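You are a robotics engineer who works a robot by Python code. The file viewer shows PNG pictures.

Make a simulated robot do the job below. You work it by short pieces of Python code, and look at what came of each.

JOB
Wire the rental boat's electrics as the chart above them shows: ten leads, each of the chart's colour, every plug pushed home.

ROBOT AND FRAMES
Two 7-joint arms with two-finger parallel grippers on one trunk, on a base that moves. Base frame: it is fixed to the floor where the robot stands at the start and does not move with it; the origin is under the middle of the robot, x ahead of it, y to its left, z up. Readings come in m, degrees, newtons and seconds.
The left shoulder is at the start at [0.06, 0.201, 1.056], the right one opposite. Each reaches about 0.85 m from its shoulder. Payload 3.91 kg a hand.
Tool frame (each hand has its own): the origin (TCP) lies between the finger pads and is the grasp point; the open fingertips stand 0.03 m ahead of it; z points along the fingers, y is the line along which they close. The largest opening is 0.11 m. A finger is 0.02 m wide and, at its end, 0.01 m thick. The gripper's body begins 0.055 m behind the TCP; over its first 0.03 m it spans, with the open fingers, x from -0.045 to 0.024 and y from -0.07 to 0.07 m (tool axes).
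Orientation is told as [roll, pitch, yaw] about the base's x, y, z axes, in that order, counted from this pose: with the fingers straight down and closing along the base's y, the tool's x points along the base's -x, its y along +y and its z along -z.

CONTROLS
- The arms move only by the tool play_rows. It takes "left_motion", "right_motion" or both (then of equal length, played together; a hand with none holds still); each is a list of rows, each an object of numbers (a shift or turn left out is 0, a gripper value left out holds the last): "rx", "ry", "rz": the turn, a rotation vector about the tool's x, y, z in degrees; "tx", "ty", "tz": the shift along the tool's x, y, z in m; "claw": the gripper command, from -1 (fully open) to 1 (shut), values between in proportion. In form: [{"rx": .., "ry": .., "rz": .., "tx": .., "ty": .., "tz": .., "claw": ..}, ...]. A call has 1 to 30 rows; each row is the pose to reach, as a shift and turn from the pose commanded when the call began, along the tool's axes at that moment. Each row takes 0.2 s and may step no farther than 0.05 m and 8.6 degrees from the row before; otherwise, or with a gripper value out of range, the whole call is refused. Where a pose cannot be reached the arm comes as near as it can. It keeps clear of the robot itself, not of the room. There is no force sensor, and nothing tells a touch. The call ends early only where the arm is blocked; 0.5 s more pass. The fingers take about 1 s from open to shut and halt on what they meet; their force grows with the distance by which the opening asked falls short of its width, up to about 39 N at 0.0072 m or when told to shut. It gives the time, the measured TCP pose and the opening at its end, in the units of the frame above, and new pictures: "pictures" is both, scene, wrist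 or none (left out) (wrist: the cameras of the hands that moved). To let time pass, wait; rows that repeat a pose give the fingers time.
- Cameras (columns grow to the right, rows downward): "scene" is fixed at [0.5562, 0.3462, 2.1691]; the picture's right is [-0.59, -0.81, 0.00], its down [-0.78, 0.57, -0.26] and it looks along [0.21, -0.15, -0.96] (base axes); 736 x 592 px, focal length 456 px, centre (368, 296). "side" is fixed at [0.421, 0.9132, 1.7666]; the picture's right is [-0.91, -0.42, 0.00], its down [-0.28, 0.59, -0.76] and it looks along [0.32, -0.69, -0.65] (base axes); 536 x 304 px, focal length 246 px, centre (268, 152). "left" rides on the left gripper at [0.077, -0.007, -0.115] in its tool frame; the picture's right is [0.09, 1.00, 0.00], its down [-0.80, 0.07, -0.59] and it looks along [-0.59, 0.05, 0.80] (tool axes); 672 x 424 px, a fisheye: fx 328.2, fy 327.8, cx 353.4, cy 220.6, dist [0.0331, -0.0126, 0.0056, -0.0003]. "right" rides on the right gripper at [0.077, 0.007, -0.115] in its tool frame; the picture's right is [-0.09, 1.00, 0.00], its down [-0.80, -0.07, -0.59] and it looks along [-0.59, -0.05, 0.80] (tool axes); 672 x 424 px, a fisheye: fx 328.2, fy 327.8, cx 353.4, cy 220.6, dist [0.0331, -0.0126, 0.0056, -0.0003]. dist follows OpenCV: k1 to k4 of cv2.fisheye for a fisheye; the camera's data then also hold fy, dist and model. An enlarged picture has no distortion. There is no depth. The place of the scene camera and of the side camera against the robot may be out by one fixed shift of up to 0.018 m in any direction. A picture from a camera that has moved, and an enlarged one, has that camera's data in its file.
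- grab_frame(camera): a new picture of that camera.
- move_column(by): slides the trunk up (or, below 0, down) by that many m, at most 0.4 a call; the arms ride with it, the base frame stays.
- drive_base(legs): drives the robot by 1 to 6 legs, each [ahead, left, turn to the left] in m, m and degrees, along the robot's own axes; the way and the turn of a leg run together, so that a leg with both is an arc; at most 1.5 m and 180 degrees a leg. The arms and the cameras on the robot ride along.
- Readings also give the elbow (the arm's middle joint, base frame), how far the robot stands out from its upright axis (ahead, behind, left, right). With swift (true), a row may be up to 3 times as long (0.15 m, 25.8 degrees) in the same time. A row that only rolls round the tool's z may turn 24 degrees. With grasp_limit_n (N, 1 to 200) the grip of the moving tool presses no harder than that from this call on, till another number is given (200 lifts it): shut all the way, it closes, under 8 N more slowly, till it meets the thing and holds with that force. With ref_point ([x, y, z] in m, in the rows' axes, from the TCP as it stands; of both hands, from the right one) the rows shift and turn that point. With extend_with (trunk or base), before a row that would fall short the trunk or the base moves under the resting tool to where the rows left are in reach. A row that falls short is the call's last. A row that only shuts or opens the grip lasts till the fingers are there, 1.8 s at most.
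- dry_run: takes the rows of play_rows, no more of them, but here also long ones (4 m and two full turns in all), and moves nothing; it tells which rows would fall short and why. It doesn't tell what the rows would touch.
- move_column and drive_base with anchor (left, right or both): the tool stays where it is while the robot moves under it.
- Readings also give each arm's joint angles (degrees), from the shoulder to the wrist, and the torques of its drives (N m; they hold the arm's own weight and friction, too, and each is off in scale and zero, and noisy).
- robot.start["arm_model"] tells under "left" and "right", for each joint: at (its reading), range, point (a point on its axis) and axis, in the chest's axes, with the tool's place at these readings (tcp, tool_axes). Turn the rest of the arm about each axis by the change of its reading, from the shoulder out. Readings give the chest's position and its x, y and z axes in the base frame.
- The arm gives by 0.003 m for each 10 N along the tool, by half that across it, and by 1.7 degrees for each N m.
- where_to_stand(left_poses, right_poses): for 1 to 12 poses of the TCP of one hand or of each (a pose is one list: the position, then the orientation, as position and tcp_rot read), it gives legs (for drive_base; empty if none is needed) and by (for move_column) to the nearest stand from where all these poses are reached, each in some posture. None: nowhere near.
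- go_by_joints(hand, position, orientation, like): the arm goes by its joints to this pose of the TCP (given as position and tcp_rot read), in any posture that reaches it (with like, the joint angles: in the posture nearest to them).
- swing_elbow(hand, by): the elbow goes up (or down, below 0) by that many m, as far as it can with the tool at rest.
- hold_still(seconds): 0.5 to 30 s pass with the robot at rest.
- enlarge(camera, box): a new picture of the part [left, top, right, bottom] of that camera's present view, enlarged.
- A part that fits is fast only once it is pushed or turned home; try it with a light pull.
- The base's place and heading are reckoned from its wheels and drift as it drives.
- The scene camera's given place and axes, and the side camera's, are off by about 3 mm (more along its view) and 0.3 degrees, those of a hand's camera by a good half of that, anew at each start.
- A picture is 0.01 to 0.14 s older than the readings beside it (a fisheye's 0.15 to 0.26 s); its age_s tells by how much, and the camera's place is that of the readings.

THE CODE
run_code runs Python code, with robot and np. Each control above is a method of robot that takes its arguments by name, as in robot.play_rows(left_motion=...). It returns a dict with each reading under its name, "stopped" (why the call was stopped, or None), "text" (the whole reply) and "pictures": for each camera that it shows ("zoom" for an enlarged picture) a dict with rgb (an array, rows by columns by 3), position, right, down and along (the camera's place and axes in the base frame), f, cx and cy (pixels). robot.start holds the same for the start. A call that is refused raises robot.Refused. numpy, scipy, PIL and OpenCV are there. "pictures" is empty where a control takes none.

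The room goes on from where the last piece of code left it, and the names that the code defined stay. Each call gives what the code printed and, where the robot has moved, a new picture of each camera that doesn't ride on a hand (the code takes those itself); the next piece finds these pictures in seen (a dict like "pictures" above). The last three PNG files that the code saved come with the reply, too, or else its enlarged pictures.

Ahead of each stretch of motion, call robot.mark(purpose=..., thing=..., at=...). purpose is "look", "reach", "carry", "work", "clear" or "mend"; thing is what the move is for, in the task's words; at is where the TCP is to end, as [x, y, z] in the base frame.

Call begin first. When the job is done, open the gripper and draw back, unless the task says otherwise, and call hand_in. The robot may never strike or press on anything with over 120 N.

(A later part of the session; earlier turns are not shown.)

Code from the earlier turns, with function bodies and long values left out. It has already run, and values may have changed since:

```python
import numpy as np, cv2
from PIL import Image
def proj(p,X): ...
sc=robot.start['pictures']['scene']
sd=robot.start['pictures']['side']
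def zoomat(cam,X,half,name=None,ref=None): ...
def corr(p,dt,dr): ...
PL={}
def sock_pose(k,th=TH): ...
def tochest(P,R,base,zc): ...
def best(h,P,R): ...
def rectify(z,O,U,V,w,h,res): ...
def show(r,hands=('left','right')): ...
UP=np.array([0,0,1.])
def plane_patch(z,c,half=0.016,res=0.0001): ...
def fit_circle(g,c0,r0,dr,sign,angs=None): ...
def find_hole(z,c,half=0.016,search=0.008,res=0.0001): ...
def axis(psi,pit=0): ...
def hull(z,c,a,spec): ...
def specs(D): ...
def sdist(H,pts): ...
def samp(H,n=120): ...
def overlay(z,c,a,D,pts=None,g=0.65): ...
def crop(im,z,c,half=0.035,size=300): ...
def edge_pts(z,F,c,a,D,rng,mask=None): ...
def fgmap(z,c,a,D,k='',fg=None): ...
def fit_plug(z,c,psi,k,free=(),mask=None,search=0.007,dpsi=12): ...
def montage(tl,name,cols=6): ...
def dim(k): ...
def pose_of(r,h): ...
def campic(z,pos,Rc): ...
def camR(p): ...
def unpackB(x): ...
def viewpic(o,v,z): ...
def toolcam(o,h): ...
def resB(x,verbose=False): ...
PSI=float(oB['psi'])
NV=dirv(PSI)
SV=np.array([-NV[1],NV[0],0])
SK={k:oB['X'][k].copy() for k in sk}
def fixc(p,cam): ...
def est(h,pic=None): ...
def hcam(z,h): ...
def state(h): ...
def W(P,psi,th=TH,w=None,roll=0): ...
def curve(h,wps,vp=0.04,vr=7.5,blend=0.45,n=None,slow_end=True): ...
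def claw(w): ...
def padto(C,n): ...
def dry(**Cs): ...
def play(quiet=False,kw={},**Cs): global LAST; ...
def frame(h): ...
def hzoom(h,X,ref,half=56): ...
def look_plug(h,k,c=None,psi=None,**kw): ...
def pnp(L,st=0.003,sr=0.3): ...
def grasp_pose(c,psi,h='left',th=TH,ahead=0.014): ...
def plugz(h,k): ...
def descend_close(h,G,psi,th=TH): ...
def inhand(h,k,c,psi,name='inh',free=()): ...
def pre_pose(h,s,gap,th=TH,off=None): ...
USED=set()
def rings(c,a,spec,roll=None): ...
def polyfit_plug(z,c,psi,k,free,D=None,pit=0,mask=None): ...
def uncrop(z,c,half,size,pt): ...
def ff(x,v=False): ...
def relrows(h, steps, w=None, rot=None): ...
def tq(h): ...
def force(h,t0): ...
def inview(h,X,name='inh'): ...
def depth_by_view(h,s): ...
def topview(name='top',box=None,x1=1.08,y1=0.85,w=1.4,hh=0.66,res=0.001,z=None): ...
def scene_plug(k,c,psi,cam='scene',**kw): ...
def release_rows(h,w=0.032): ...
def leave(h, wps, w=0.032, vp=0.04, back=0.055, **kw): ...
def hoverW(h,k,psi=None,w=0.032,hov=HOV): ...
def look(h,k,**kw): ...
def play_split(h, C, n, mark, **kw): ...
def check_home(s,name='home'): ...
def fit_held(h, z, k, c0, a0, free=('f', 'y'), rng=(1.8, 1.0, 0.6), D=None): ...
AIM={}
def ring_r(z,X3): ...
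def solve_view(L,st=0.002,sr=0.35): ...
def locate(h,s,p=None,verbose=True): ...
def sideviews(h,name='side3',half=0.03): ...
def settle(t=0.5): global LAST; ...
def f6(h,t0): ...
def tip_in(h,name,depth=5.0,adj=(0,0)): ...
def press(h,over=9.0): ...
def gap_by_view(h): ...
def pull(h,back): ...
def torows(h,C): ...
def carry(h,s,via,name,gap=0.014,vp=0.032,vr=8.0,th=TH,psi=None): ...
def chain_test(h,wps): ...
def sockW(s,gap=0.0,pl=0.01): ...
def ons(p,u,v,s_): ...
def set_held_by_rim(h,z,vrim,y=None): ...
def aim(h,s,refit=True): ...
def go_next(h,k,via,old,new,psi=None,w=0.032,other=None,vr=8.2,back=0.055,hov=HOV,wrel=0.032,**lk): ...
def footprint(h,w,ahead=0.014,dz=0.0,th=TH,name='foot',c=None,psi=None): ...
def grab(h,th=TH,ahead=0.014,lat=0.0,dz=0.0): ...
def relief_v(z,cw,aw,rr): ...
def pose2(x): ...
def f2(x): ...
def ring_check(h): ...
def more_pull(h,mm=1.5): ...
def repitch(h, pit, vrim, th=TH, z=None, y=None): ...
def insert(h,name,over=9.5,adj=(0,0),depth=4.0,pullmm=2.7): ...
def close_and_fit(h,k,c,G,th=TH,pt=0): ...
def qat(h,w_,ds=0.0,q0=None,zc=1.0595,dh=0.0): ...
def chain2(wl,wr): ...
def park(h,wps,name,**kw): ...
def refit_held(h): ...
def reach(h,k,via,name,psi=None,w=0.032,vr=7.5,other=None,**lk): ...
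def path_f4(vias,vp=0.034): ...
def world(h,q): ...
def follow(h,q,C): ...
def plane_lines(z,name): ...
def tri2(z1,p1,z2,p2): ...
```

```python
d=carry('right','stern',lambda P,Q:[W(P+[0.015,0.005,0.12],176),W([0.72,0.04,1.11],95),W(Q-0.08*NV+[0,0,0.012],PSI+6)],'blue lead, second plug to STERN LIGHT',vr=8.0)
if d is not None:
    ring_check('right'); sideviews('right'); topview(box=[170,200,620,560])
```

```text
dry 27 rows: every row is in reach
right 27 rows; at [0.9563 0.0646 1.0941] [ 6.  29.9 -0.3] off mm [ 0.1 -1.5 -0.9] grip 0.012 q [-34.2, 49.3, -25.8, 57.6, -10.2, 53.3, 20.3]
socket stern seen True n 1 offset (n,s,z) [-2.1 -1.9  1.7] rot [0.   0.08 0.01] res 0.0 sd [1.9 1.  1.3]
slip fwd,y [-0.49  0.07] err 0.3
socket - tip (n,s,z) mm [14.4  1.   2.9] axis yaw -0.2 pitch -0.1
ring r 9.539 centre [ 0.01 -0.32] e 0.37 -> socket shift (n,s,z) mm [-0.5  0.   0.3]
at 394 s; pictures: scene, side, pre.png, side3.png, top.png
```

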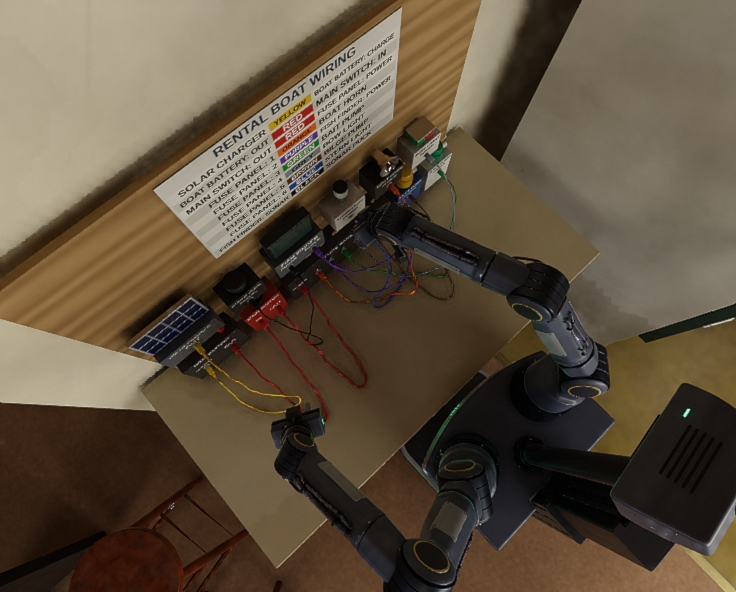

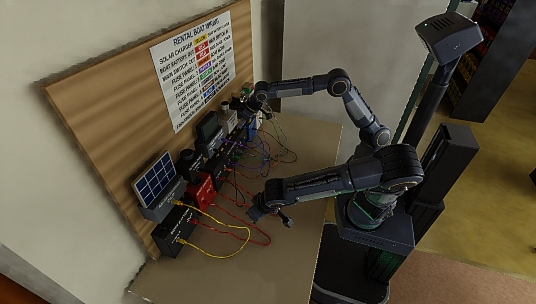

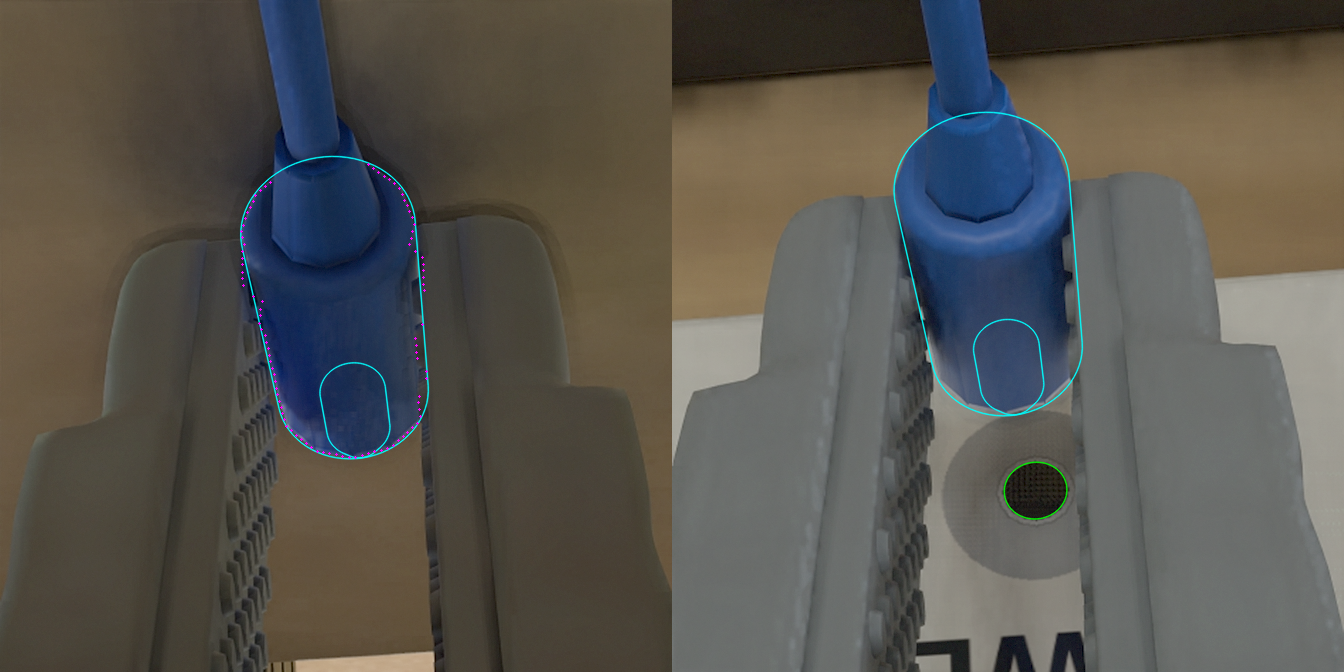

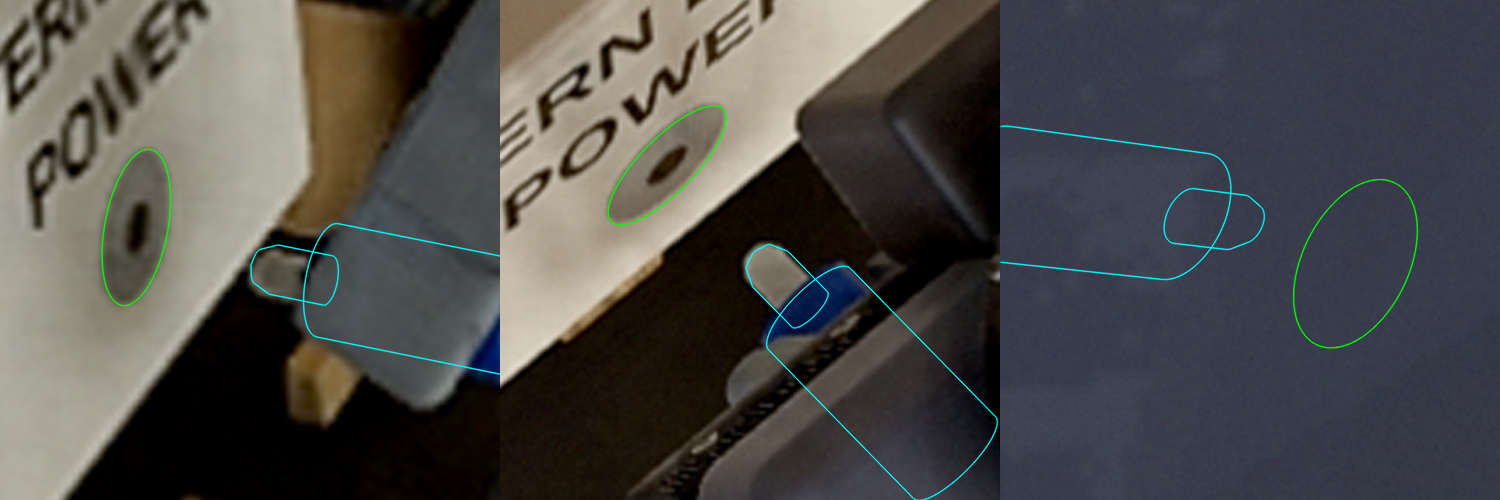

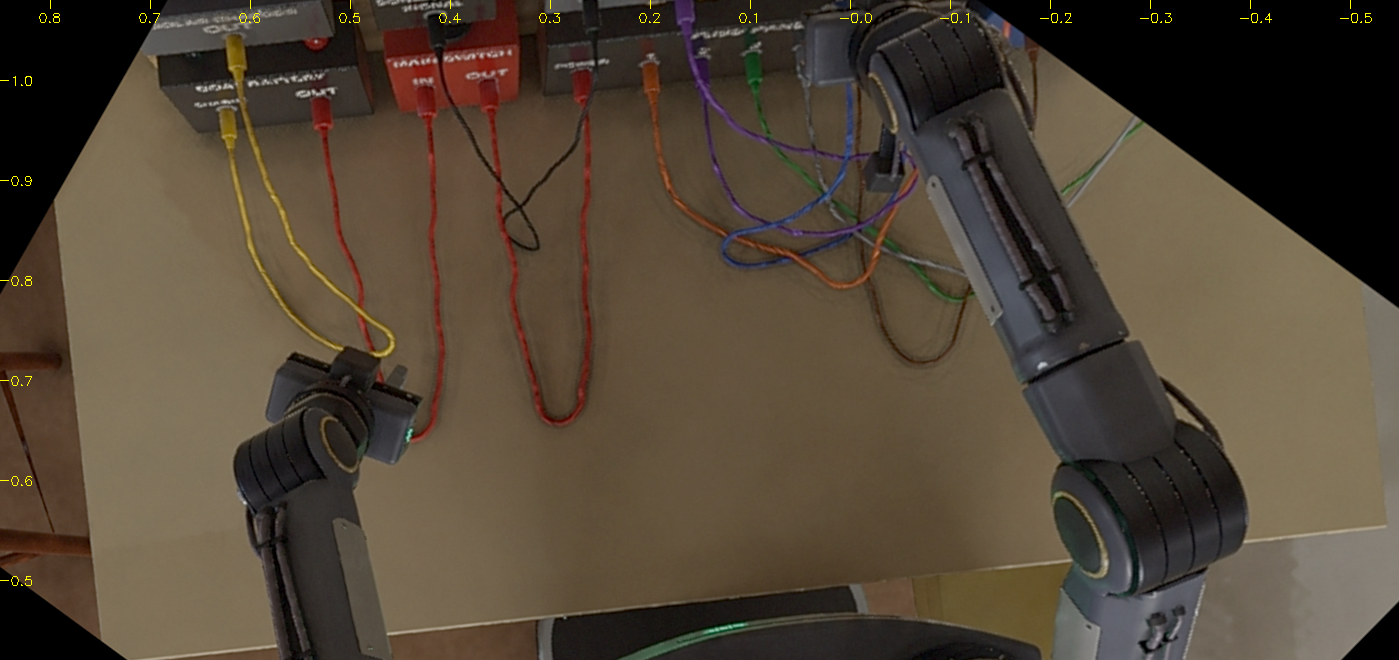

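```python
insert('right','blue lead, second plug into STERN LIGHT',adj=(0,0.1),over=9.2,pullmm=1.3)
```

```text
tip in: moved [16.6  0.5  3.5] of 18.4 force [3.7 1.2 2.8] dtau [-0.71 -1.43  0.12 -1.9   0.11 -1.02 -0.13]
press: force [26.6  3.9  6.7] dtau [ 0.42 -3.63 -0.59 -7.65 -0.89 -5.55 -0.11] tilt 28.0
pull: force [-8.1  0.7  2.7] dtau [-2.51 -1.45  0.59  0.93  0.55  0.43 -0.02] tilt 30.1
socket stern seen False n 0 offset (n,s,z) [-2.5 -1.7  0.8] rot [0. 0. 0.] res None sd None
face - socket (n,s,z) mm [-0.4 -0.8  0.4] slip [-0.4 -0.1]
at 397 s; pictures: scene, side, seat.png
```

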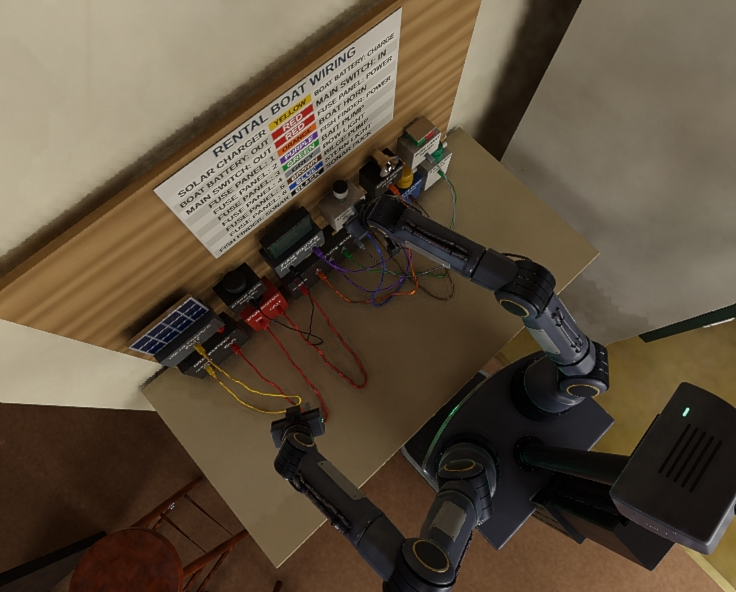

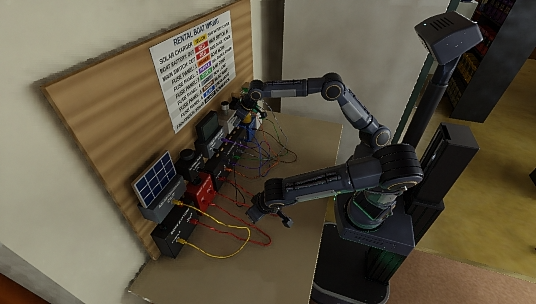

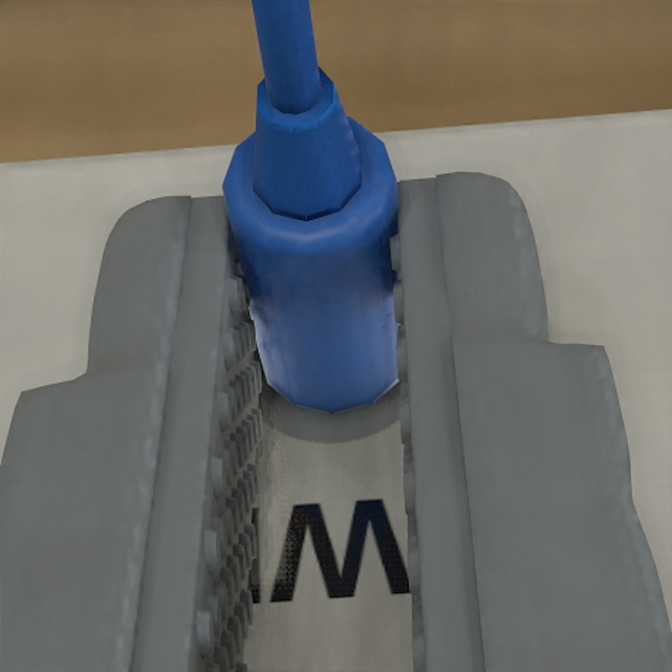

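```python
h='right'; play(quiet=True,right=relrows(h,[(-0.7,0,0),(-1.1,0,0)]))
print(force(h,AIM[h]['t0']).round(1),(tq(h)-AIM[h]['t0']).round(2),state(h)[4].round(1)); gap_by_view(h)
```

```text
[-12.5   0.2   2.3] [-2.65 -1.13  0.97  1.61  0.78  1.68  0.  ] 30.3
socket stern seen False n 0 offset (n,s,z) [-2.5 -1.7  0.8] rot [0. 0. 0.] res None sd None
face - socket (n,s,z) mm [-0.6  0.1 -0.2] slip [-0.4 -0.1]
at 398 s; pictures: scene, side, seat.png
```

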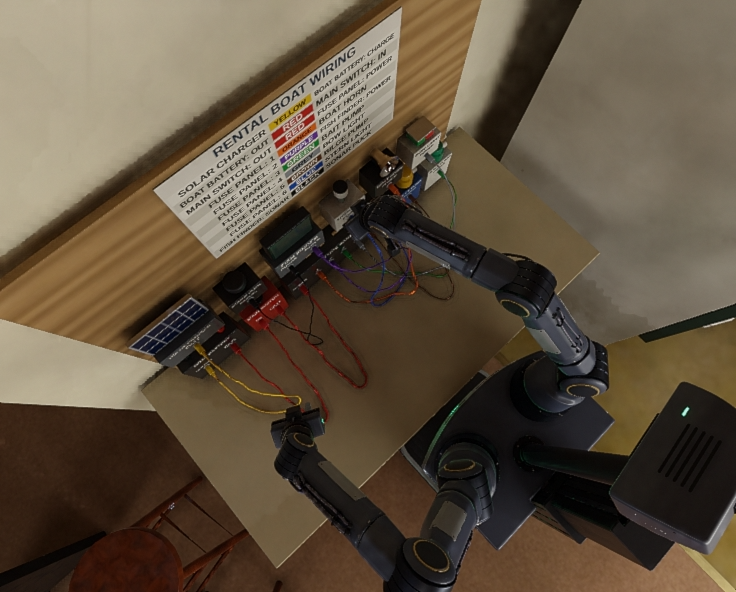

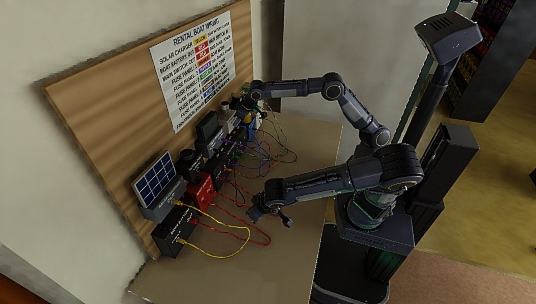

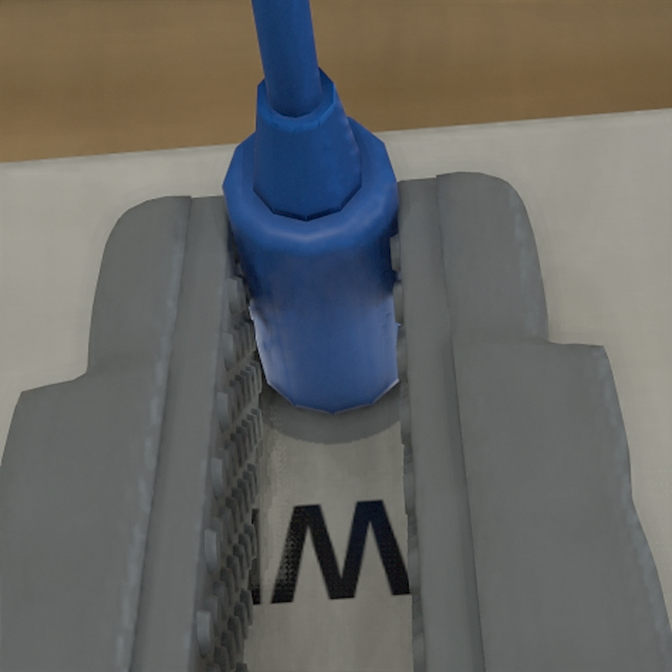

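```python
USED.add('stern')
park('right',[W([0.80,-0.08,1.19],15,30,0.05),W([0.74,-0.26,1.20],25,30,0.07)],'blue lead, plug in STERN LIGHT',vr=8.0)
order=['solar','charge','batout','swin','swout','fpp','f1','horn','f2','ffpower','f3','bait','f4','bow','f5','bilge','f6','stern','ffsonar','puck']
ZS={}
def tile(z_,s_,n=280):
    im=np.ascontiguousarray(crop(((np.asarray(z_['rgb'])/255.)**0.6*255).astype(np.uint8),z_,SK[s_]-0.008*NV,0.04,n)); cv2.putText(im,s_,(5,n-8),cv2.FONT_HERSHEY_SIMPLEX,0.6,(255,255,0),1,cv2.LINE_AA); return im
for s_ in order:
    ZS[s_]=(fixc(zoomat('scene',SK[s_],61,None,fixc(sc,'scene')),'scene'),fixc(zoomat('side',SK[s_],44,None,fixc(sd,'side')),'side'))
montage([tile(ZS[s_][0],s_) for s_ in order],'all_scene',5); montage([tile(ZS[s_][1],s_) for s_ in order],'all_side',5)
```

```text
dry 13 rows: every row is in reach
right 13 rows; at [ 0.7405 -0.2619  1.1988] [24.9 29.8 -0.1] off mm [ 0.5 -1.9 -1.2] grip 0.07 q [-28.2, -8.0, -36.9, 91.1, -9.7, 65.9, -31.5]
at 402 s; pictures: scene, side, all_scene.png, all_side.png
```

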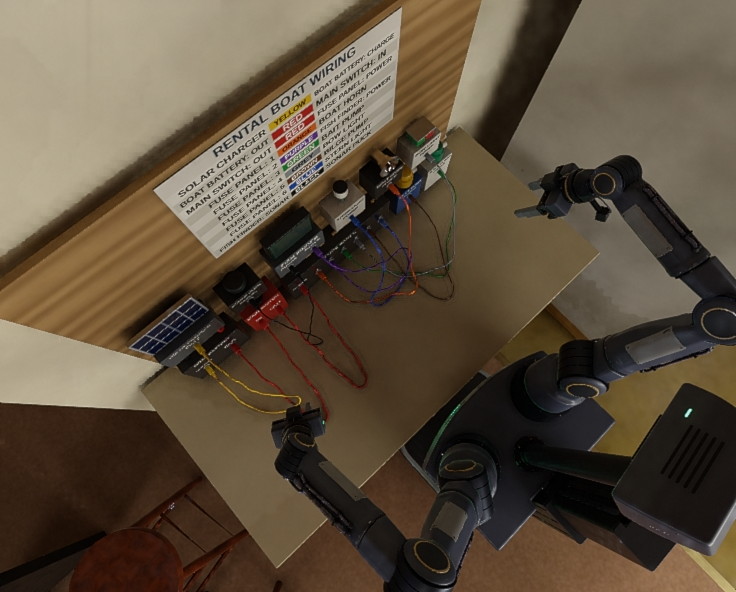

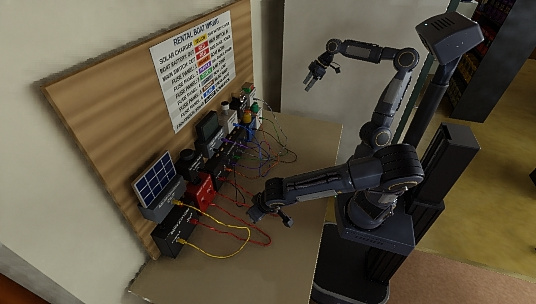

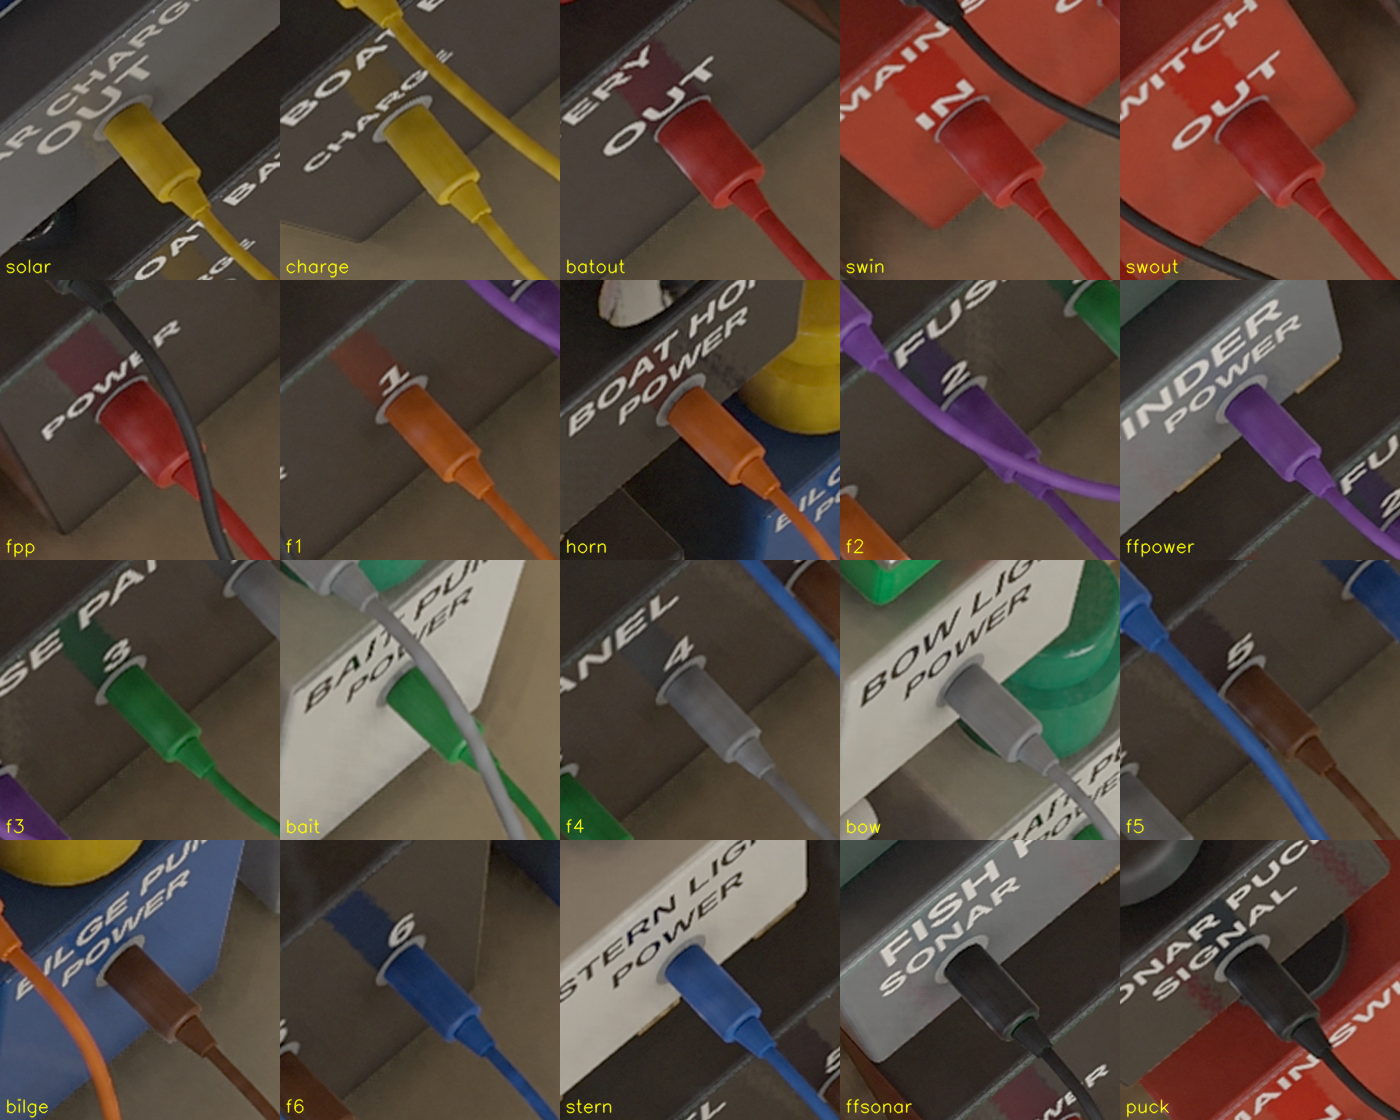

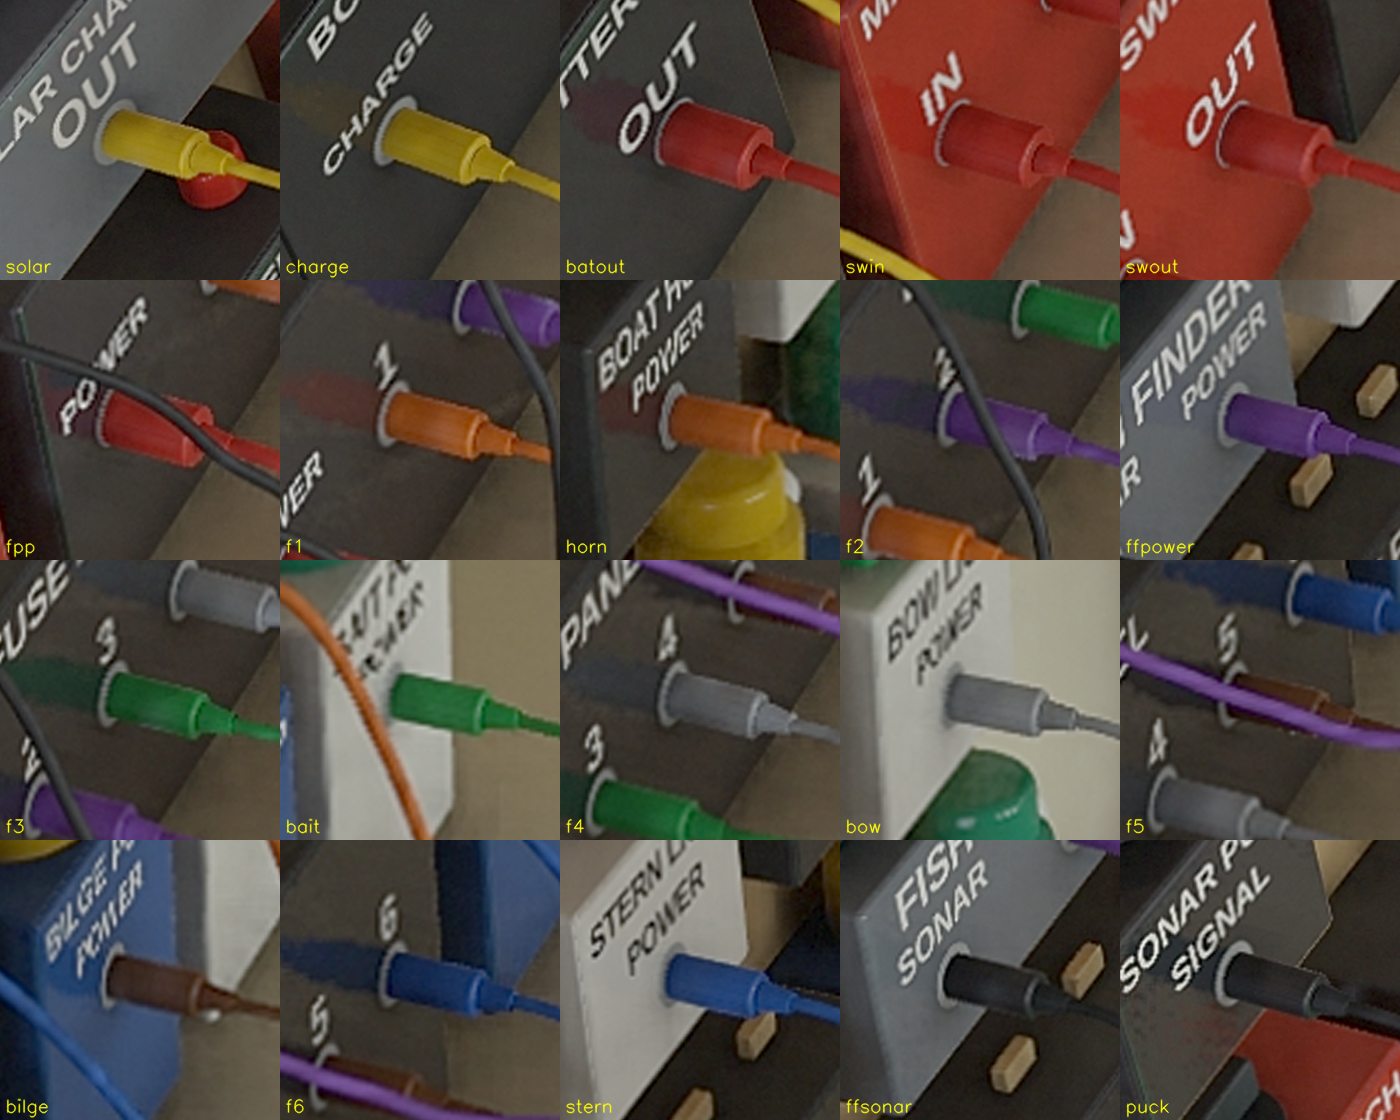

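```python
pr=frame('right'); Image.fromarray(pr['rgb']).save('a3.png')
tl=[]
for s_ in('stern','horn','bow'):
    print(s_,proj(pr,SK[s_]).round(0))
    z_=hzoom('right',SK[s_],pr,56); tl.append(crop(((np.asarray(z_['rgb'])/255.)**0.7*255).astype(np.uint8),z_,SK[s_]-0.008*NV,0.028,460))
t2=[crop(((np.asarray(ZS[s_][0]['rgb'])/255.)**0.6*255).astype(np.uint8),ZS[s_][0],SK[s_]-0.012*NV,0.028,460) for s_ in('stern','horn','bow')]
t3=[crop(((np.asarray(ZS[s_][1]['rgb'])/255.)**0.6*255).astype(np.uint8),ZS[s_][1],SK[s_]-0.012*NV,0.028,460) for s_ in('stern','horn','bow')]
montage(tl+t2+t3,'a1',3)
```

```text
stern [480. 231.]
horn [409. 227.]
bow [321. 221.]
at 402 s; pictures: a3.png, a1.png
```

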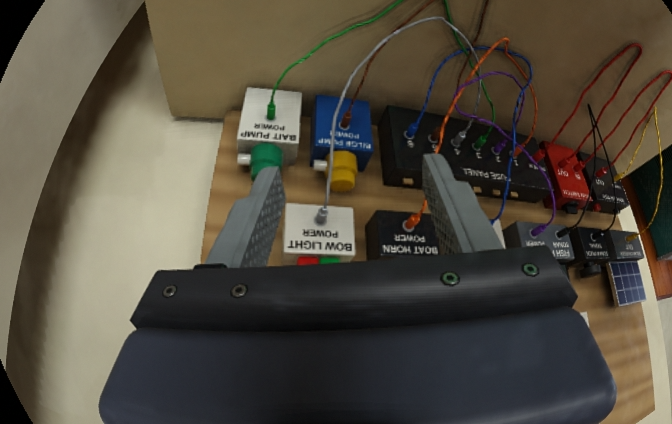

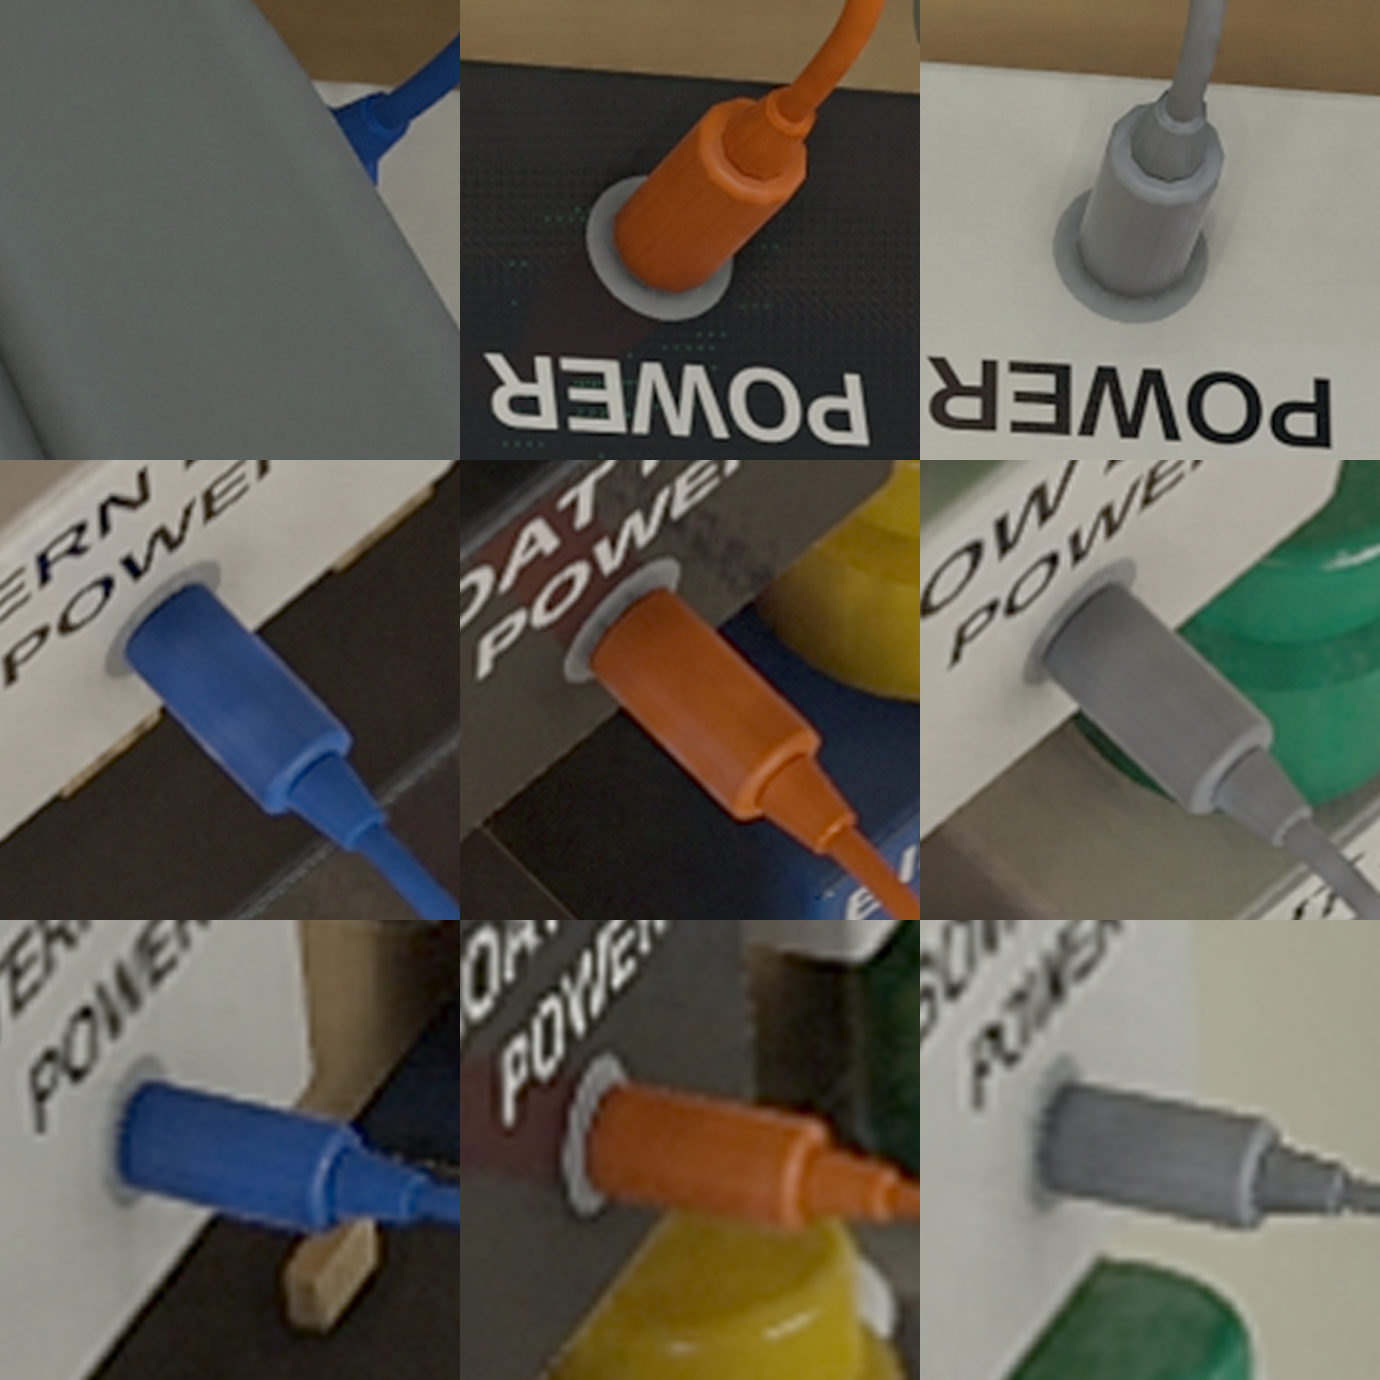

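```python
from scipy.ndimage import map_coordinates, gaussian_filter
def grad_score(img,z_,pts3,nrm3,eps=0.00025):
    # colour change across a model edge
    a=proj(z_,pts3+eps*nrm3); b=proj(z_,pts3-eps*nrm3)
    sa=np.stack([map_coordinates(img[...,c_],[a[:,1],a[:,0]],order=1) for c_ in range(3)],1); sb=np.stack([map_coordinates(img[...,c_],[b[:,1],b[:,0]],order=1) for c_ in range(3)],1)
    return np.abs((sa-sb)@[0.3,0.59,0.11]).mean()
def circ(X,r_,angs): a=np.radians(angs); d=np.outer(np.cos(a),SV)+np.outer(np.sin(a),UP); return X+r_*d,d
res_={}; tl=[]
for s_ in order:
    z_=fixc(zoomat('scene',SK[s_],61,None,fixc(sc,'scene')),'scene'); img=(np.asarray(z_['rgb']).astype(float)+np.asarray(ZS[s_][0]['rgb']))/2
    img=gaussian_filter((img/255)**0.6*255,(0.5,0.5,0)); X=SK[s_]; red=s_ in('batout','swin','swout','fpp'); rb=0.0085 if red else 0.0069
    v=np.array(z_['position'])-X; a0=np.degrees(np.arctan2(v@UP,v@SV)); angs=a0+np.linspace(-100,100,60)
    ns=np.arange(-2,2.01,0.1); ss=np.arange(-1.5,1.51,0.15); lat=np.cross(NV,v); lat/=np.linalg.norm(lat)
    def ringsc(n,s):
        p_,d_=circ(X+1e-3*(n*NV+s*lat),0.0095,angs); vv=v/np.linalg.norm(v); t_=np.cross(NV,d_); nr=np.cross(t_,vv); nr/=np.linalg.norm(nr,axis=1)[:,None]; return grad_score(img,z_,p_,nr)
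    S=np.array([[ringsc(n,s) for s in ss] for n in ns]); i,j=np.unravel_index(S.argmax(),S.shape); X2=X+1e-3*(ns[i]*NV+ss[j]*lat); z2=corr(z_,X-X2,np.zeros(3))
    # picture in a plane square to the view, axis to the right
    ax=-NV; uu=np.arange(-8,44,0.1)*1e-3; ww=np.arange(-12,12,0.1)*1e-3
    G=X2+uu[None,:,None]*ax+ww[:,None,None]*lat; pp=proj(z_,G.reshape(-1,3)).reshape(len(ww),len(uu),2)
    im=np.stack([map_coordinates(img[...,c_],[pp[...,1],pp[...,0]],order=3) for c_ in range(3)],-1); im=np.ascontiguousarray(np.clip(im*1.25,0,255).astype(np.uint8)); res_[s_]=im.copy()
    for u_ in (0,26,36): cv2.line(im,(80+u_*10,0),(80+u_*10,45),(0,255,255),1); cv2.line(im,(80+u_*10,195),(80+u_*10,239),(0,255,255),1)
    cv2.putText(im,s_,(200,22),cv2.FONT_HERSHEY_SIMPLEX,0.6,(255,255,0),1,cv2.LINE_AA); tl.append(im); print(s_,round(ns[i],1),round(ss[j],2),end='; ')
nr=[t for t,s_ in zip(tl,order) if s_ not in('batout','swin','swout','fpp')]
Image.fromarray(np.vstack([np.hstack(nr[i:i+3]) for i in range(0,15,3)])).save('a1.png')
Image.fromarray(np.vstack([np.hstack([nr[15],tl[2],tl[3]]),np.hstack([tl[4],tl[5],tl[7]])])).save('a2.png')
```

```text
solar 0.7 0.3; charge 0.5 -0.15; batout 0.6 -0.0; swin -0.4 -0.75; swout -0.4 -0.75; fpp 0.6 -0.0; f1 0.5 0.15; horn 0.6 0.3; f2 0.4 0.15; ffpower 0.6 0.3; f3 0.5 -0.15; bait 0.3 -0.0; f4 0.5 -0.0; bow 0.5 0.15; f5 0.5 0.15; bilge 0.4 -0.0; f6 0.5 -0.0; stern 0.5 0.15; ffsonar -1.0 -0.75; puck 0.7 0.3;
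at 402 s; pictures: a1.png, a2.png
```

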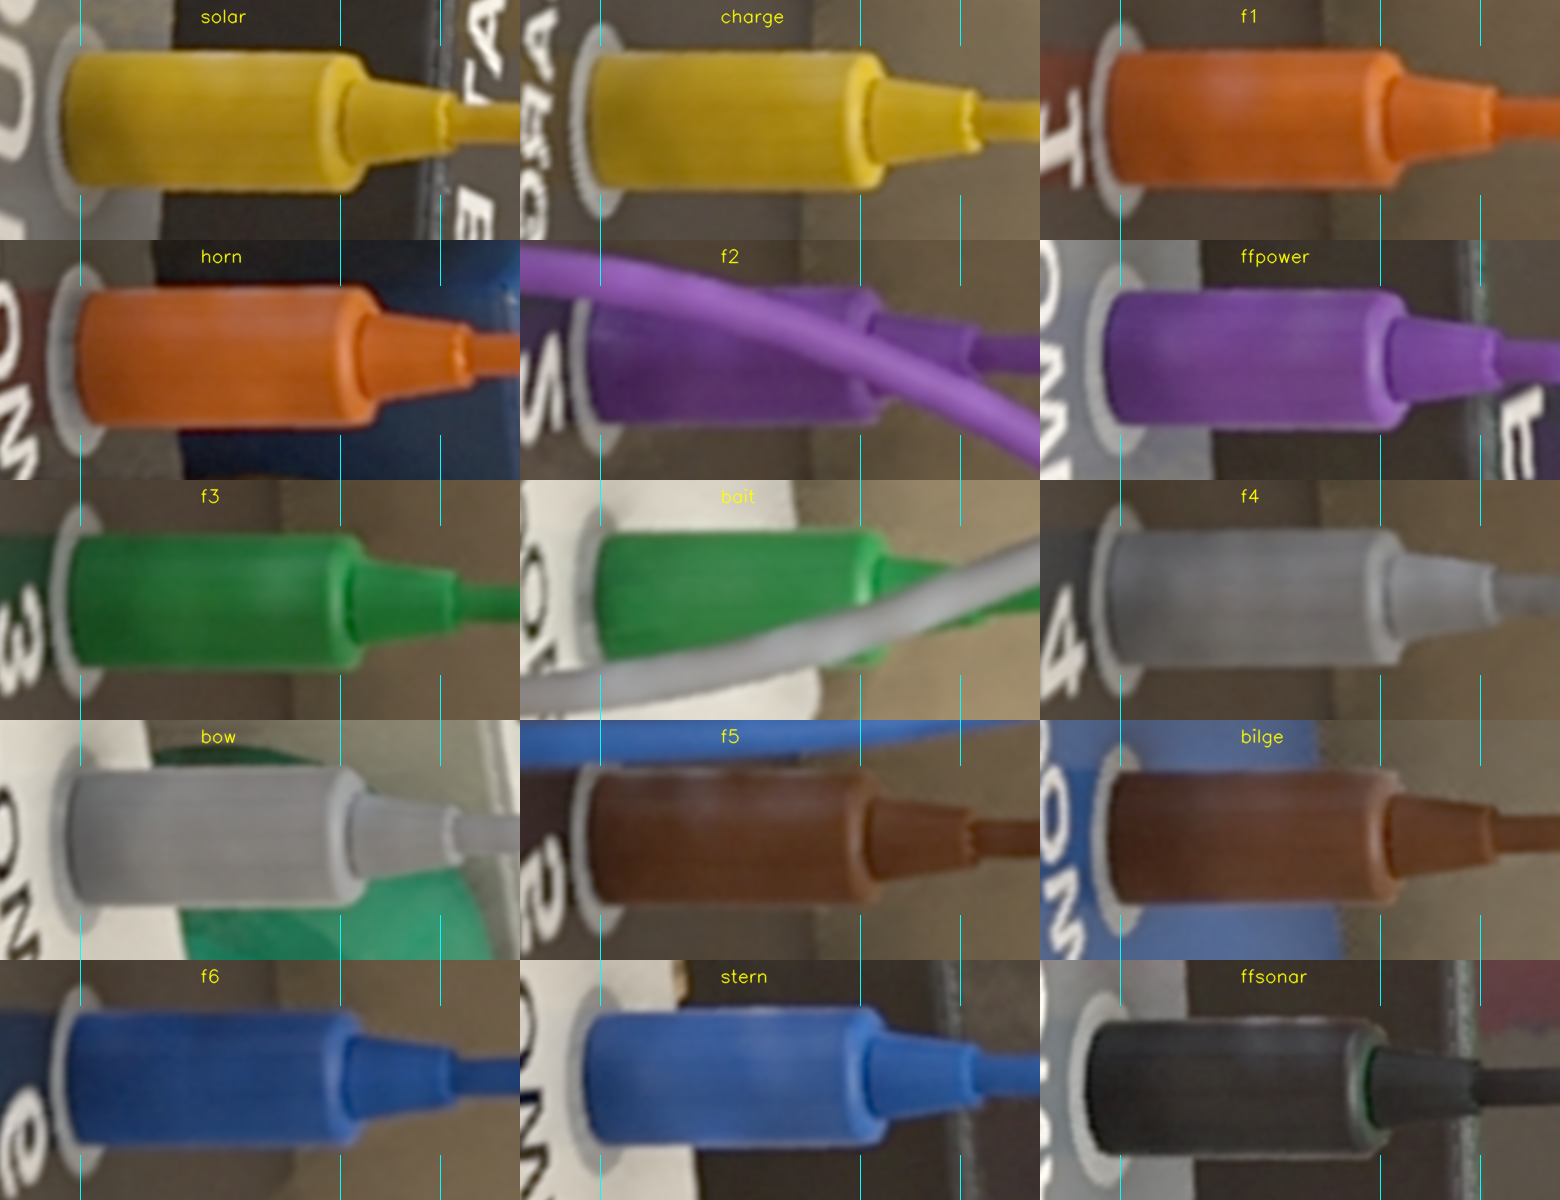

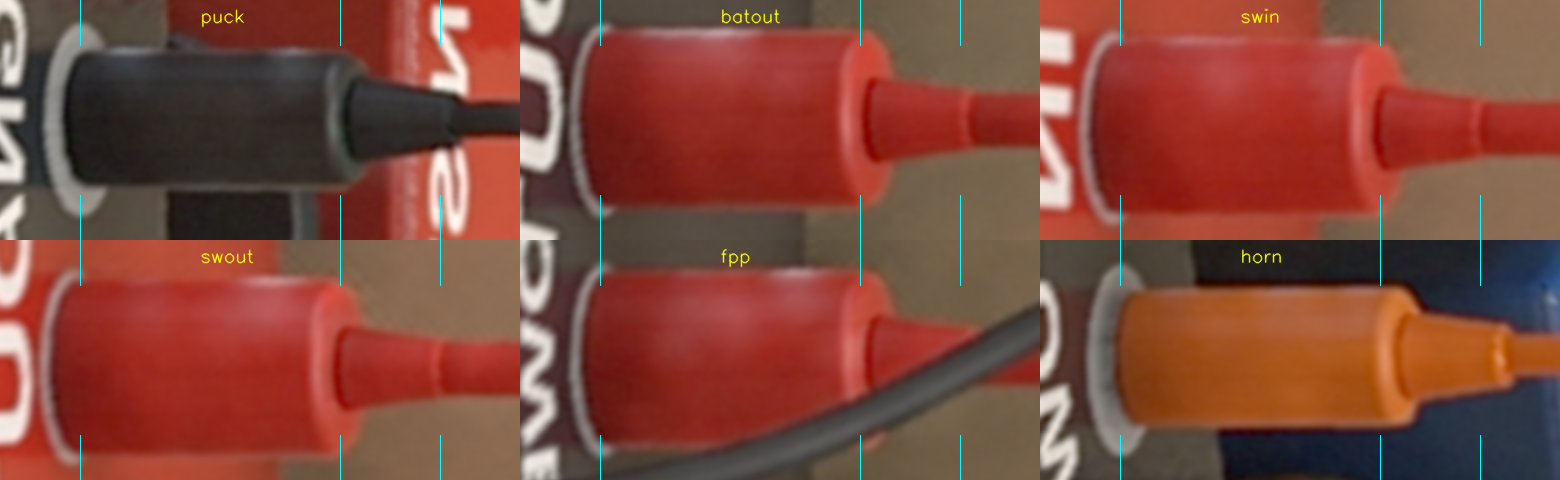

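```python
def gap_fit(z_,s_,n0=None,show=False):
    img=gaussian_filter((np.asarray(z_['rgb']).astype(float)/255)**0.6*255,(0.7,0.7,0)); X=SK[s_]; red=s_ in('batout','swin','swout','fpp'); rb=0.0088 if red else 0.0069
    v=np.array(z_['position'])-X; vv=v/np.linalg.norm(v); a0=np.degrees(np.arctan2(v@UP,v@SV)); lat=np.cross(NV,vv); lat/=np.linalg.norm(lat); alo=np.cross(vv,lat)
    if alo@NV<0: alo=-alo
    def sc_(Xc,r_,angs,col=False):
        p_,d_=circ(Xc,r_,angs); nr=np.cross(np.cross(NV,d_),vv); nr/=np.linalg.norm(nr,axis=1)[:,None]
        a=proj(z_,p_+0.00025*nr); b=proj(z_,p_-0.00025*nr); dd=np.stack([map_coordinates(img[...,c_],[a[:,1],a[:,0]],order=1)-map_coordinates(img[...,c_],[b[:,1],b[:,0]],order=1) for c_ in range(3)],1)
        return np.sqrt(np.linalg.norm(dd,axis=1) if col else np.abs(dd@[0.3,0.59,0.11])).mean()
    rng_=3.5 if n0 is None else 0.45
    ns=np.arange(-rng_,rng_+0.01,0.1)+(0 if n0 is None else n0); ss=np.arange(-rng_,rng_+0.01,0.15)
    S=np.array([[sc_(X+1e-3*(n*alo+s*lat),0.0095,a0+np.linspace(-110,110,60)) for s in ss] for n in ns]); i,j=np.unravel_index(S.argmax(),S.shape); X2=X+1e-3*(ns[i]*alo+ss[j]*lat)
    gs=np.arange(-1.5,3.5,0.05)
    rear=np.array([sc_(X2-NV*1e-3*(26+g_),rb-0.0004,a0+np.r_[np.linspace(100,135,12),np.linspace(-135,-100,12)],True) for g_ in gs])
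    front=np.array([sc_(X2-NV*1e-3*g_,rb,a0+np.linspace(-65,65,30),True) for g_ in gs])
    im=np.ascontiguousarray(img.astype(np.uint8))
    for Xc,r_,cl in((X2,0.0095,(0,255,0)),(X2,rb,(0,255,255)),(X2-0.026*NV,rb-0.0004,(0,255,255))):
        cv2.polylines(im,[np.round(proj(z_,circ(Xc,r_,np.arange(0,360,6))[0])*16).astype(np.int32)],True,cl,1,cv2.LINE_AA,4)
    return round(ns[i],1),round(ss[j],1),round(gs[front.argmax()],2),round(gs[rear.argmax()],2),crop(im,z_,X2-0.012*NV,0.026,400)
tl=[]
for s_ in order:
    o=gap_fit(ZS[s_][0],s_,n0=0.45); print('%-8s scene ring %5.1f %5.1f  gap front %5.2f rear %5.2f'%(s_,*o[:4]))
pr=frame('right')
for s_ in('horn','bow','bait','bilge','f6','f4','f3','ffpower'):
    o=gap_fit(hzoom('right',SK[s_],pr,56),s_); print('%-8s hand ring %5.1f %5.1f  gap front %5.2f rear %5.2f'%(s_,*o[:4])); tl.append(o[4])
montage(tl,'a1',4)
```

```text
solar    scene ring   0.6   0.3  gap front  0.30 rear  1.00
charge   scene ring   0.4  -0.2  gap front -1.05 rear  1.00
batout   scene ring   0.6  -0.0  gap front  0.85 rear  1.20
swin     scene ring   0.7  -0.0  gap front  0.95 rear  1.35
swout    scene ring   0.6  -0.0  gap front  0.80 rear  1.20
fpp      scene ring   0.6  -0.0  gap front  0.95 rear  0.45
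f1       scene ring   0.4  -0.0  gap front  0.45 rear  0.90
horn     scene ring   0.6   0.3  gap front -1.10 rear  2.50
f2       scene ring   0.3  -0.3  gap front -1.00 rear  1.05
ffpower  scene ring   0.6   0.3  gap front  0.70 rear  1.25
f3       scene ring   0.4  -0.2  gap front  0.60 rear  1.05
bait     scene ring   0.4   0.1  gap front  1.40 rear  1.45
f4       scene ring   0.4  -0.0  gap front -1.00 rear  1.00
bow      scene ring   0.5   0.1  gap front  0.70 rear  1.25
f5       scene ring   0.4   0.1  gap front  0.55 rear -0.65
bilge    scene ring   0.4  -0.0  gap front  0.60 rear -1.45
f6       scene ring   0.4  -0.0  gap front  0.40 rear  0.85
stern    scene ring   0.5   0.1  gap front  0.65 rear  1.20
ffsonar  scene ring   0.6   0.1  gap front  0.60 rear  1.00
puck     scene ring   0.7   0.3  gap front  0.80 rear  1.35
horn     hand ring  -0.2   1.1  gap front  2.45 rear  2.95
bow      hand ring  -0.1   1.3  gap front  0.80 rear  3.45
bait     hand ring  -1.4   2.3  gap front  0.25 rear  2.30
bilge    hand ring  -1.0   1.9  gap front  0.90 rear  1.75
f6       hand ring  -1.0   1.7  gap front  0.60 rear  1.45
f4       hand ring  -1.1   1.7  gap front  0.55 rear  1.50
f3       hand ring  -1.1   1.4  gap front  0.65 rear  0.55
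ffpower  hand ring  -1.0   1.0  gap front  0.55 rear -0.25
at 402 s; pictures: a1.png
```

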